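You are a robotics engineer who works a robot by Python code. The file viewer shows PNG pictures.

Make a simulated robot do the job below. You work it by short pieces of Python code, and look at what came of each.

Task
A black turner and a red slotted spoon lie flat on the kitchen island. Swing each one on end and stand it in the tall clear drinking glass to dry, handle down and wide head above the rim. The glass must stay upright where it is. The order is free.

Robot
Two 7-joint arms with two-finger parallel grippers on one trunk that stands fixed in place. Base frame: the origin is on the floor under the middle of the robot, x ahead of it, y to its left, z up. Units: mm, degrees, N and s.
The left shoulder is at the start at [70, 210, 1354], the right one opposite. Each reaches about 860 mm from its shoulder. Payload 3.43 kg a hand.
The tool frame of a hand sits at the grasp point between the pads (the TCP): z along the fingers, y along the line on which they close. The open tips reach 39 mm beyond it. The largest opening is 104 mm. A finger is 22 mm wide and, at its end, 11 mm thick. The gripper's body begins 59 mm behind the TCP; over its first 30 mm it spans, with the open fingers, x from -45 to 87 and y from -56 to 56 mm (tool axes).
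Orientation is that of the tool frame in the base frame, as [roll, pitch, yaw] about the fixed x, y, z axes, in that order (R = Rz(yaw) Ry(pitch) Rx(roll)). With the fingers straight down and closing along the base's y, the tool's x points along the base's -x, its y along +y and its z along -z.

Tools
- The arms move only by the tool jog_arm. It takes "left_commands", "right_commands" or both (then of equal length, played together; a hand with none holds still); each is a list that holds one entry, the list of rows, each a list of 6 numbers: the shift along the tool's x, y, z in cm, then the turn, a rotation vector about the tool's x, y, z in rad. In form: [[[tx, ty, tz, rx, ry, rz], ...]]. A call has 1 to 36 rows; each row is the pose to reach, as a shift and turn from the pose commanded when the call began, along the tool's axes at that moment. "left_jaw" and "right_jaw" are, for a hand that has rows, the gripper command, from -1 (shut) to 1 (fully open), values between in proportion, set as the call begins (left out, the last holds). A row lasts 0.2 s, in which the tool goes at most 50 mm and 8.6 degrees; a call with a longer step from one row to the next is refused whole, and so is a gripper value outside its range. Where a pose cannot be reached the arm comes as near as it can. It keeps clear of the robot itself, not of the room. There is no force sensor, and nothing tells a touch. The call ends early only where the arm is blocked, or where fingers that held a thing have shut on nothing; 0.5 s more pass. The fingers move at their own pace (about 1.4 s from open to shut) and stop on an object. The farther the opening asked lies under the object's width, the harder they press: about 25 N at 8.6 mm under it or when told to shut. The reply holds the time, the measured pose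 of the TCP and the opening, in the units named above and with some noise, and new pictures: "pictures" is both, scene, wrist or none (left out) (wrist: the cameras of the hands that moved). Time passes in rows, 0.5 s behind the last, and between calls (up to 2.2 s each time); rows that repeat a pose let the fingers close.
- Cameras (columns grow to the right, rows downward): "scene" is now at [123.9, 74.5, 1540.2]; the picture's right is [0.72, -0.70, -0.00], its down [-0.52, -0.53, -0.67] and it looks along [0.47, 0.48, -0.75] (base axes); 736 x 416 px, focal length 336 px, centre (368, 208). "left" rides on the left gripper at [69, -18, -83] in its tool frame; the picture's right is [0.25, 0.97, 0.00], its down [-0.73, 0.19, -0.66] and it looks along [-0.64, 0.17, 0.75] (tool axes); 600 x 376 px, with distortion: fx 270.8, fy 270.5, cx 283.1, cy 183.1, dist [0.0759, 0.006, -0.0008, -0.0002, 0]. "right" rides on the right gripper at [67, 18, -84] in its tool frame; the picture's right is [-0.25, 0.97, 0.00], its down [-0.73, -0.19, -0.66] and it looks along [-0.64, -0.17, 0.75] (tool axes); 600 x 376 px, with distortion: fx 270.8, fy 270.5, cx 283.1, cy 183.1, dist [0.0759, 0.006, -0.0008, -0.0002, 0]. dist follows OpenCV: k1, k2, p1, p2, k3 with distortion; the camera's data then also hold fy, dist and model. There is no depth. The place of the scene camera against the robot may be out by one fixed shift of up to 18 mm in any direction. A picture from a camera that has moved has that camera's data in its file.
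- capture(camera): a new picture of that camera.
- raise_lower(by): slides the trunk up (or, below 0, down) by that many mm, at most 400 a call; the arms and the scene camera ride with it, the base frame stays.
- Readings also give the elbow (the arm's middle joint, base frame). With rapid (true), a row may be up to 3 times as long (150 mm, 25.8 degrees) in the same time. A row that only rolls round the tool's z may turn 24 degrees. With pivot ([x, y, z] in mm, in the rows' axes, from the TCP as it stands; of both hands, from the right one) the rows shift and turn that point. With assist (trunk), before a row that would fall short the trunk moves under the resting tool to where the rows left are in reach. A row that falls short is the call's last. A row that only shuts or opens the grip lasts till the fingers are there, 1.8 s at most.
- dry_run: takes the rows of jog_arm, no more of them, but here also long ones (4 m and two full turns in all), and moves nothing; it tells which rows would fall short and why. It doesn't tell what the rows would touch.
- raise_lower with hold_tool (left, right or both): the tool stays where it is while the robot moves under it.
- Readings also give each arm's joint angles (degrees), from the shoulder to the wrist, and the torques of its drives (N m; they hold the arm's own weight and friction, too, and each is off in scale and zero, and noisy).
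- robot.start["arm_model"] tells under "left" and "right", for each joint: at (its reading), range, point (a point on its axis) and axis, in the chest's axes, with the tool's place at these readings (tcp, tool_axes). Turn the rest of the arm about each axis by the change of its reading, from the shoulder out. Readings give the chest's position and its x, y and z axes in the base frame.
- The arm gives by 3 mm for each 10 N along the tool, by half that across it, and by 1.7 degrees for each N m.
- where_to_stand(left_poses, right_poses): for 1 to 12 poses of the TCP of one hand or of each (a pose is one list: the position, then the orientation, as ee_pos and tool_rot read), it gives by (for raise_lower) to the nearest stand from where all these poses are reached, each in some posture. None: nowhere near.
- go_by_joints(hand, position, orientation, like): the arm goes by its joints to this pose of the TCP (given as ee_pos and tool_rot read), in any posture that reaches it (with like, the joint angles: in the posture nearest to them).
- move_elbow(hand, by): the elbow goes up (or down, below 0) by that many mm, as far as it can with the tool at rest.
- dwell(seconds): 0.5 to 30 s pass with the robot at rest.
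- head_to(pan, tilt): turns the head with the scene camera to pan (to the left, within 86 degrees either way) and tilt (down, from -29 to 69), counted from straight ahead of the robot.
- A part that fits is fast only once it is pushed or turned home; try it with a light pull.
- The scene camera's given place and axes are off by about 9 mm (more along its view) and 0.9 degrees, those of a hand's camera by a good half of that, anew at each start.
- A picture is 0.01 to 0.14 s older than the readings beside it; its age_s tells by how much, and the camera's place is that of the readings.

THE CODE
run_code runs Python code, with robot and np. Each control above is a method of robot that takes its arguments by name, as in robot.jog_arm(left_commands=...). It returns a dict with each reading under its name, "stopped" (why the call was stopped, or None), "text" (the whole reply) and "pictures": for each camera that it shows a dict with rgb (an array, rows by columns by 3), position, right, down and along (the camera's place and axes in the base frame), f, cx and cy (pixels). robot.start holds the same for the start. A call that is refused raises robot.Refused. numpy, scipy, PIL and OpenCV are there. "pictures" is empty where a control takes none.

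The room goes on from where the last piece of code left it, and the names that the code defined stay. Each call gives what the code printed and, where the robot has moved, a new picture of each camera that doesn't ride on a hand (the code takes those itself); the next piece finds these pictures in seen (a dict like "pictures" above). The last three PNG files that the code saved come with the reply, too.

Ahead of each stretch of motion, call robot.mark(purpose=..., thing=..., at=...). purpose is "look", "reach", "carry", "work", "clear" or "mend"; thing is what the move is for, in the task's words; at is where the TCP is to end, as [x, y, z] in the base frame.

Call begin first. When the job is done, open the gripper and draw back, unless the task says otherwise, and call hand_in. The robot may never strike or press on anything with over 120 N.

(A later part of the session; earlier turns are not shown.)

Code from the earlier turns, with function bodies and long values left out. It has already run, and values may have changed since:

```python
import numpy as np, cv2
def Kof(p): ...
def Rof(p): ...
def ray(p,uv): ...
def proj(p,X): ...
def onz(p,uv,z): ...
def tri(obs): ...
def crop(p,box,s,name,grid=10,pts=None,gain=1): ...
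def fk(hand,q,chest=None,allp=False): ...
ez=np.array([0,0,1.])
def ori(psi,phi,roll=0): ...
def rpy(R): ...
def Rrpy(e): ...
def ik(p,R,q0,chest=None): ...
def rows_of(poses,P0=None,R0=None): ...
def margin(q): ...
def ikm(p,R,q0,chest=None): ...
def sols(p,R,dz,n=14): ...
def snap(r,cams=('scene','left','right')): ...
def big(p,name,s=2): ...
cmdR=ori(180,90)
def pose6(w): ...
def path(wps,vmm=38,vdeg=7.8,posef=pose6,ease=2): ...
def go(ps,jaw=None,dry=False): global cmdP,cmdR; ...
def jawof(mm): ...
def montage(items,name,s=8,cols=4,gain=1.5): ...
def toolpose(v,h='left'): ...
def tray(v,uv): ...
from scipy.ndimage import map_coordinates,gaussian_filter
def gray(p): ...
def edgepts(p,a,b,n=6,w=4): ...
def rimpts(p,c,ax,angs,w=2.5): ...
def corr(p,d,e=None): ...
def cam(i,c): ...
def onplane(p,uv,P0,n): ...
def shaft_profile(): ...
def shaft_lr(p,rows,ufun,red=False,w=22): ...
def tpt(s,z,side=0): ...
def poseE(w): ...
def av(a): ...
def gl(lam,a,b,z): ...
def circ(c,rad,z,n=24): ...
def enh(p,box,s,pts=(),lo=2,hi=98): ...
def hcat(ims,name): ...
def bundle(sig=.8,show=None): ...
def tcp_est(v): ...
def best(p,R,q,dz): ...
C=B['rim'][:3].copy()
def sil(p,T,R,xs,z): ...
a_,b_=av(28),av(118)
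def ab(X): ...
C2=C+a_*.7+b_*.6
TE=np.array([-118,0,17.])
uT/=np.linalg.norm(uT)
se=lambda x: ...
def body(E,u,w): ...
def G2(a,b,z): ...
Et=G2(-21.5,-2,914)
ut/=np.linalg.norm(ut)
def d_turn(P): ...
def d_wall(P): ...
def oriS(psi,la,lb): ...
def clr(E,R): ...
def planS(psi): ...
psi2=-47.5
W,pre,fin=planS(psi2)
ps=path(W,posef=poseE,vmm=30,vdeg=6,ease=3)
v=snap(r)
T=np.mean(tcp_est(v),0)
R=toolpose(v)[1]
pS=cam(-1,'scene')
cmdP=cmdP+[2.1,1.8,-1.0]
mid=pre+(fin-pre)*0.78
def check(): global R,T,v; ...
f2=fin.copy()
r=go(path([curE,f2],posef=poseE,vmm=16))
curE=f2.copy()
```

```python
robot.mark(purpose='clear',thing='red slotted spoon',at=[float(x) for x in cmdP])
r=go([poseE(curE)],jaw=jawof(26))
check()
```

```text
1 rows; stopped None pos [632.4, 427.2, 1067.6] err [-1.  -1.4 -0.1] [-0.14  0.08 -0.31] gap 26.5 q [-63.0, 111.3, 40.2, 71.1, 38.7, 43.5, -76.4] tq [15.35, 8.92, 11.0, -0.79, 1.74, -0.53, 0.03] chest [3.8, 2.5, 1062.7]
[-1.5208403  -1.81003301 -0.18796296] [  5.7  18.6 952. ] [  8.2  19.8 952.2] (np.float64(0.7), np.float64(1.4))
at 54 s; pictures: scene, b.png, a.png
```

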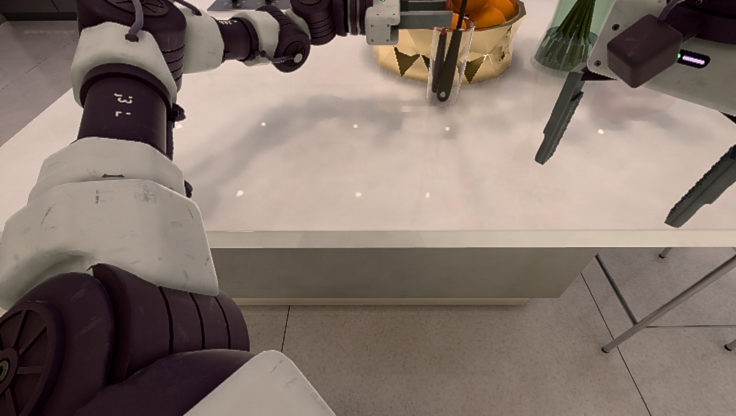

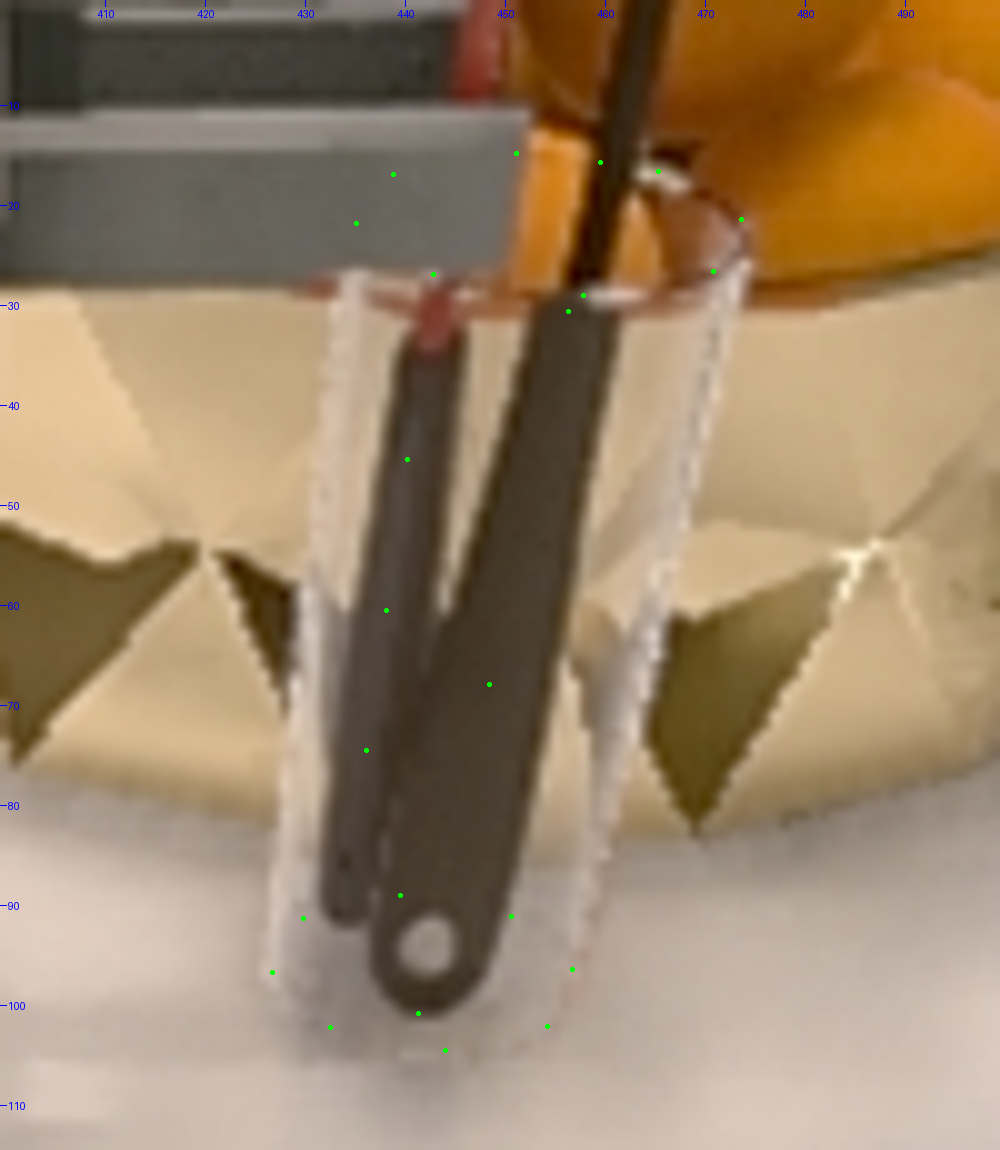

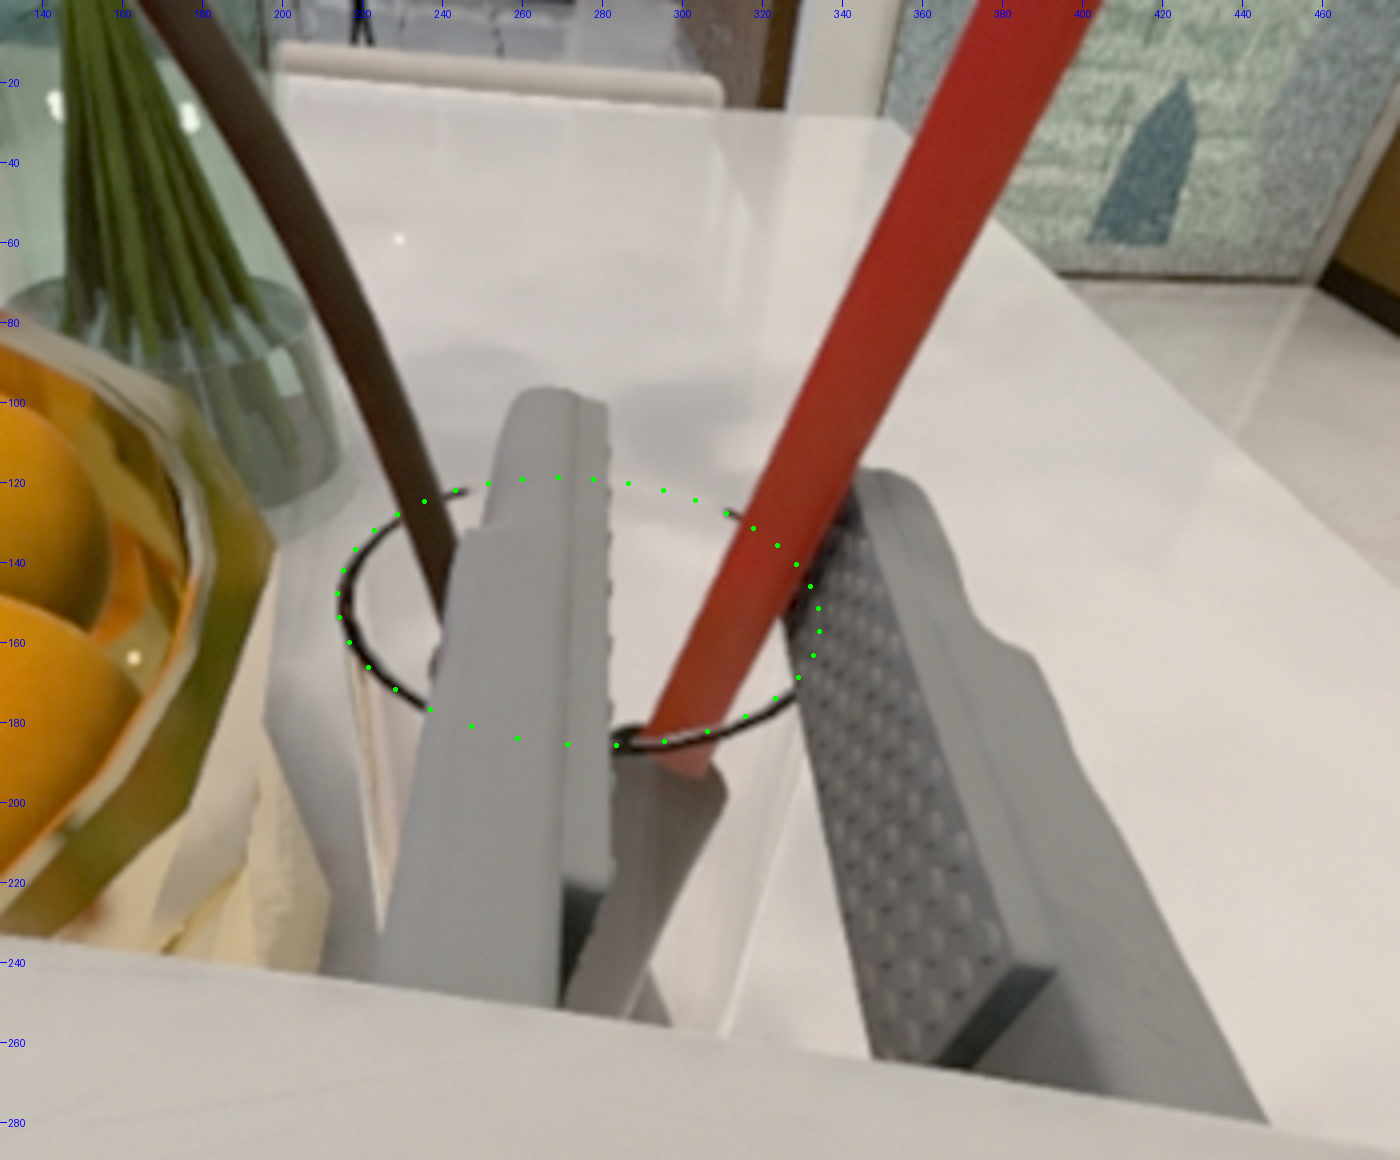

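```python
cur=np.array([*cmdP,*curE[3:]]);zt=cmdR[:,2]
w0=cur.copy();w0[2]+=2.5
w1=cur.copy();w1[:3]+=-zt*40+ez*12
w2=np.array([*(cmdP-av(psi2)*130-a_*45+ez*115),psi2+12,0,0])
ps=[pose6(w0)]+path([w0,w1,w2],vmm=32,ease=3)
robot.mark(purpose='clear',thing='red slotted spoon',at=[float(x) for x in w2[:3]])
r=go(ps,jaw=1)
if r:
    cur=w2;v=snap(r);big(v['left'],'left.png');pS=cam(-1,'scene')
    crop(v['scene'],(400,0,500,115),10,'b.png',gain=1.4,pts=np.r_[proj(pS,circ(C2,30,911,8)),proj(pS,circ(C2,32.6,1049.5,8))])
    big(v['right'],'c.png')
```

```text
11 rows; stopped None pos [503.4, 503.1, 1183.2] err [-2.5 -0.2  0.5] [-0.4  -0.02  0.1 ] gap 103.8 q [6.0, 84.0, 36.2, 88.7, -46.7, 35.4, -98.2] tq [8.14, 22.07, 10.67, 2.1, 2.05, 0.26, 0.06] chest [1.9, 3.8, 1061.7]
at 57 s; pictures: scene, left.png, b.png, c.png
```

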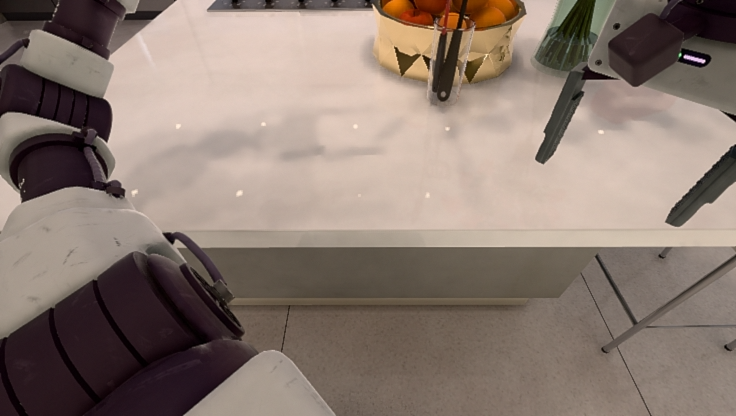

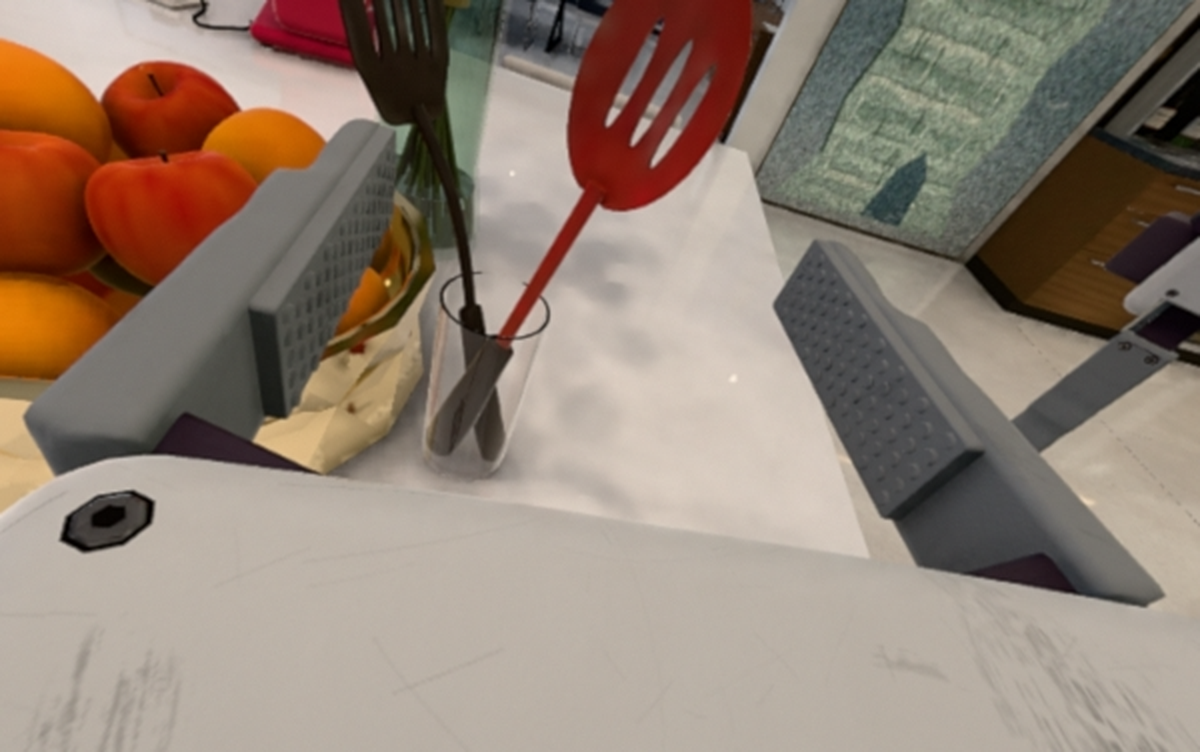

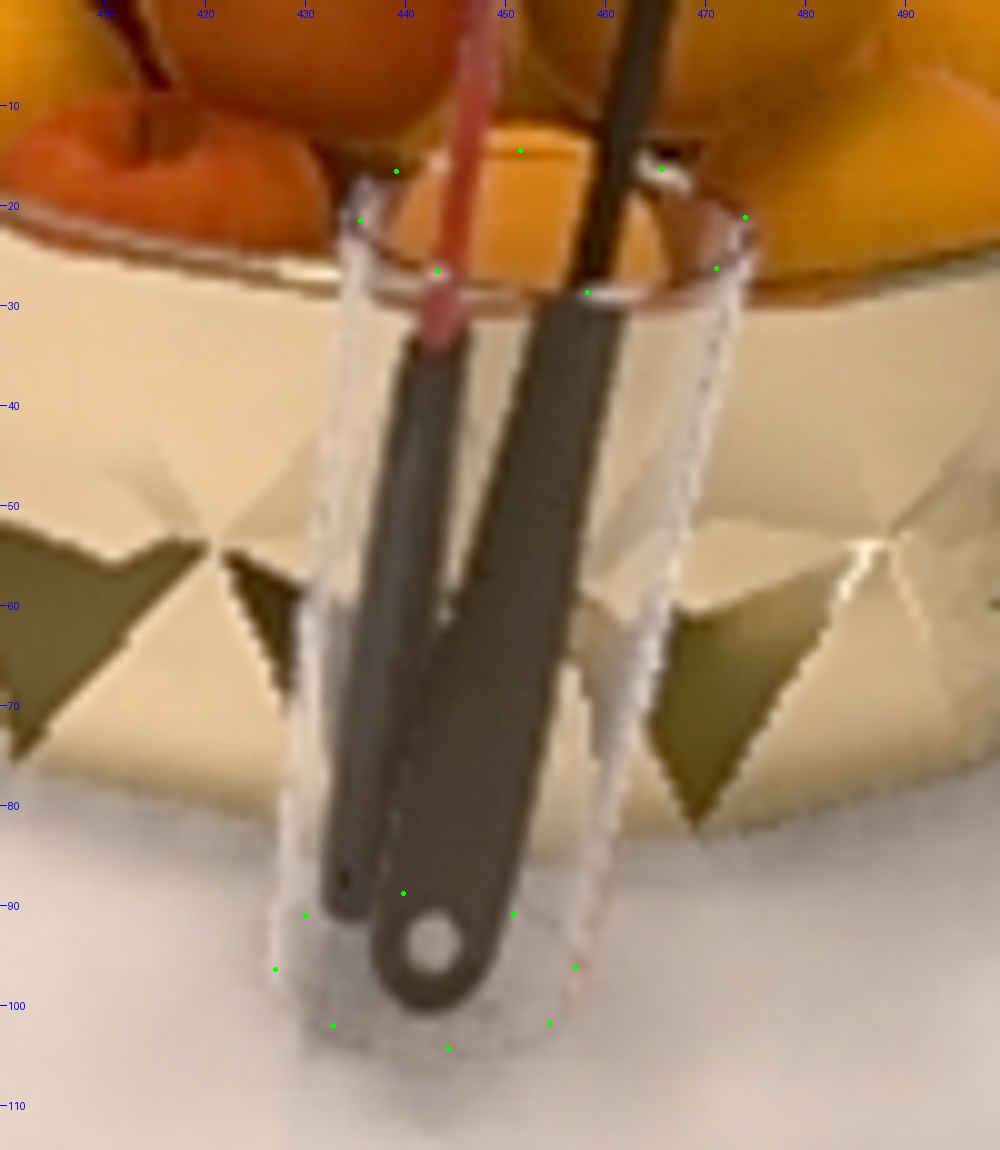

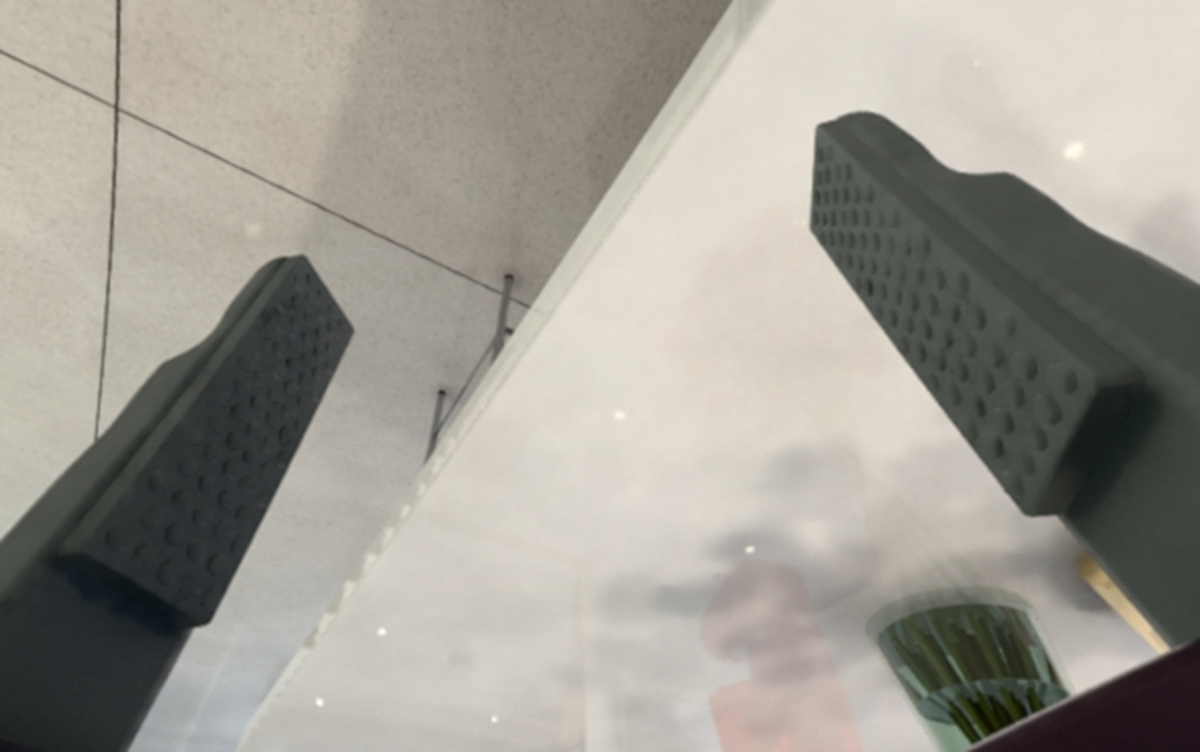

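```python
pL=cam(-1,'left')
P={k:tri([(pL,a),(pS,b)]) for k,a,b in [('spoon foot',(218,227),(434,91.5)),('spoon ferr',(252.3,172),(443.3,32.5)),('turner foot',(245.5,230),(442,100.8)),('turner ferr',(235,154.5),(457.5,29))]}
print(P)
for n in ['spoon','turner']:
    d=P[n+' ferr'][0]-P[n+' foot'][0];print(n,'lean',np.degrees(np.arccos(d[2]/np.linalg.norm(d))).round(1))
a0=gray(v['left']);r=robot.dwell(seconds=2);v=snap(r)
print('pixels changed',(np.abs(gaussian_filter(gray(v['left'])-a0,1))[:240,160:380]>25).sum())
crop(v['left'],(160,0,400,250),4,'a.png',gain=1.2,grid=20,pts=np.r_[proj(pL,circ(C,30,910,10)),proj(pL,circ(C,32.6,C[2],10))])
```

```text
{'spoon foot': (array([667. , 430.3, 913. ]), [0.4, 0.4]), 'spoon ferr': (array([ 642.5,  413. , 1037.4]), [0.8, 0.8]), 'turner foot': (array([645.3, 395.5, 914.6]), [0.5, 0.5]), 'turner ferr': (array([ 685.1,  412.6, 1032. ]), [0.7, 0.7])}
spoon lean 13.6
turner lean 20.3
pixels changed 227
at 59 s; pictures: scene, a.png
```

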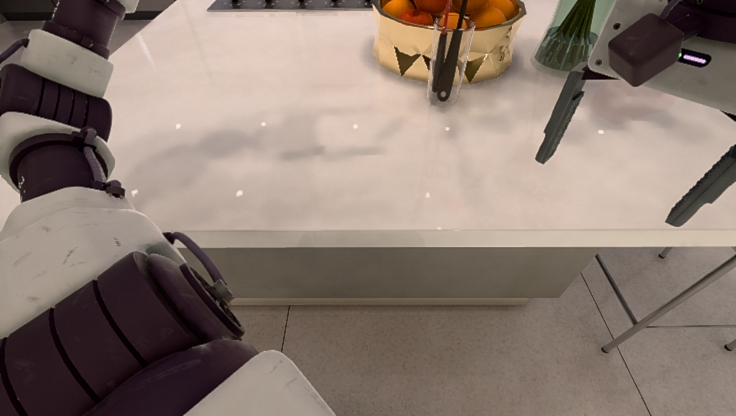

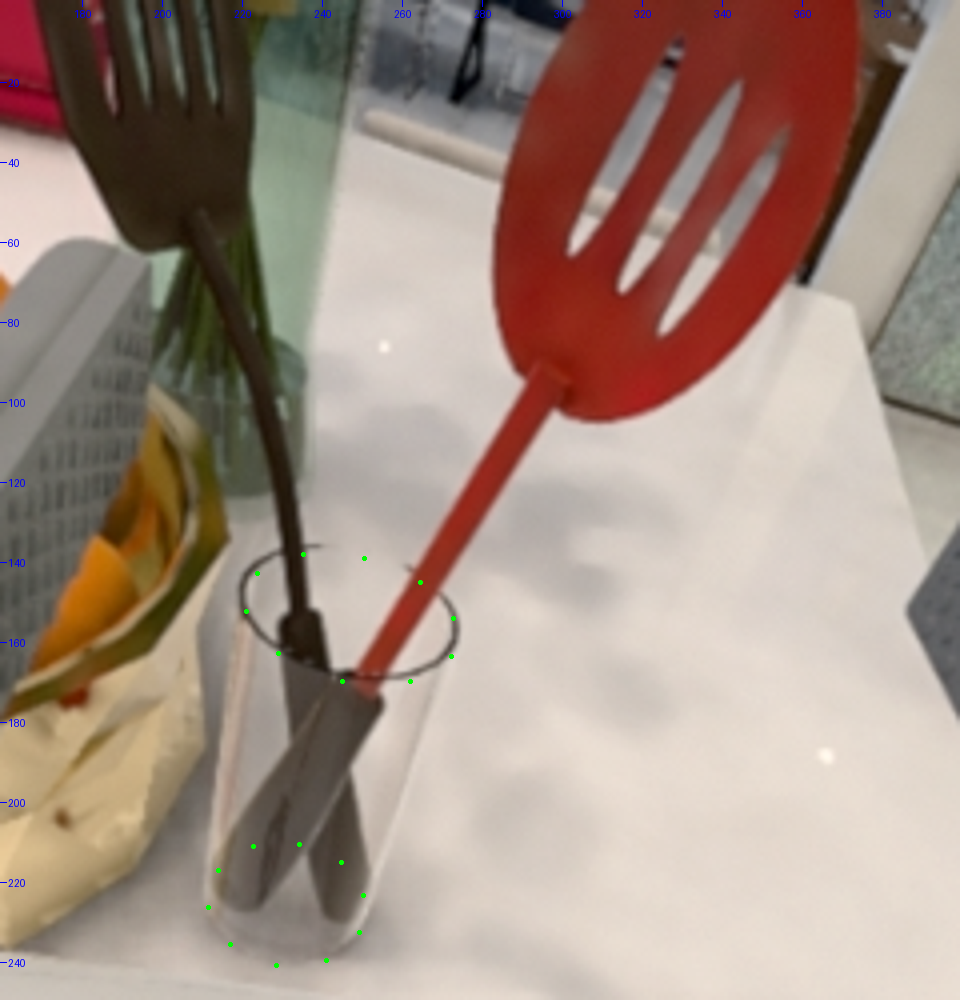

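```python
a1=gray(v['left']).astype(np.uint8);a00=a0.astype(np.uint8)
pts={'spoon slot':(315,72),'spoon neck':(297,93),'turner head':(196,60),'turner ferr':(235,153),'rim':(272,160),'spoon foot':(218,225),'apple stem':(78,42),'counter corner':(372,76),'bowl':(216,134),'far cabinet':(485,95)}
p0=np.array(list(pts.values()),np.float32)[:,None];p1,_,_=cv2.calcOpticalFlowPyrLK(a00,a1,p0,None,winSize=(21,21),maxLevel=1)
for k,d in zip(pts,(p1-p0)[:,0]):print(k,d.round(2))
```

```text
spoon slot [-0.79  0.4 ]
spoon neck [-0.4   0.14]
turner head [-0.34  0.31]
turner ferr [-0.32  0.28]
rim [-0.39  0.04]
spoon foot [ 0.13 -0.53]
apple stem [-0.36  0.67]
counter corner [-0.15 -0.69]
bowl [-0.41  0.12]
far cabinet [-0.1  -0.29]
at 59 s; pictures: none, as the robot has not moved
```

Request:
hand_in()

```text
Handed in.
```

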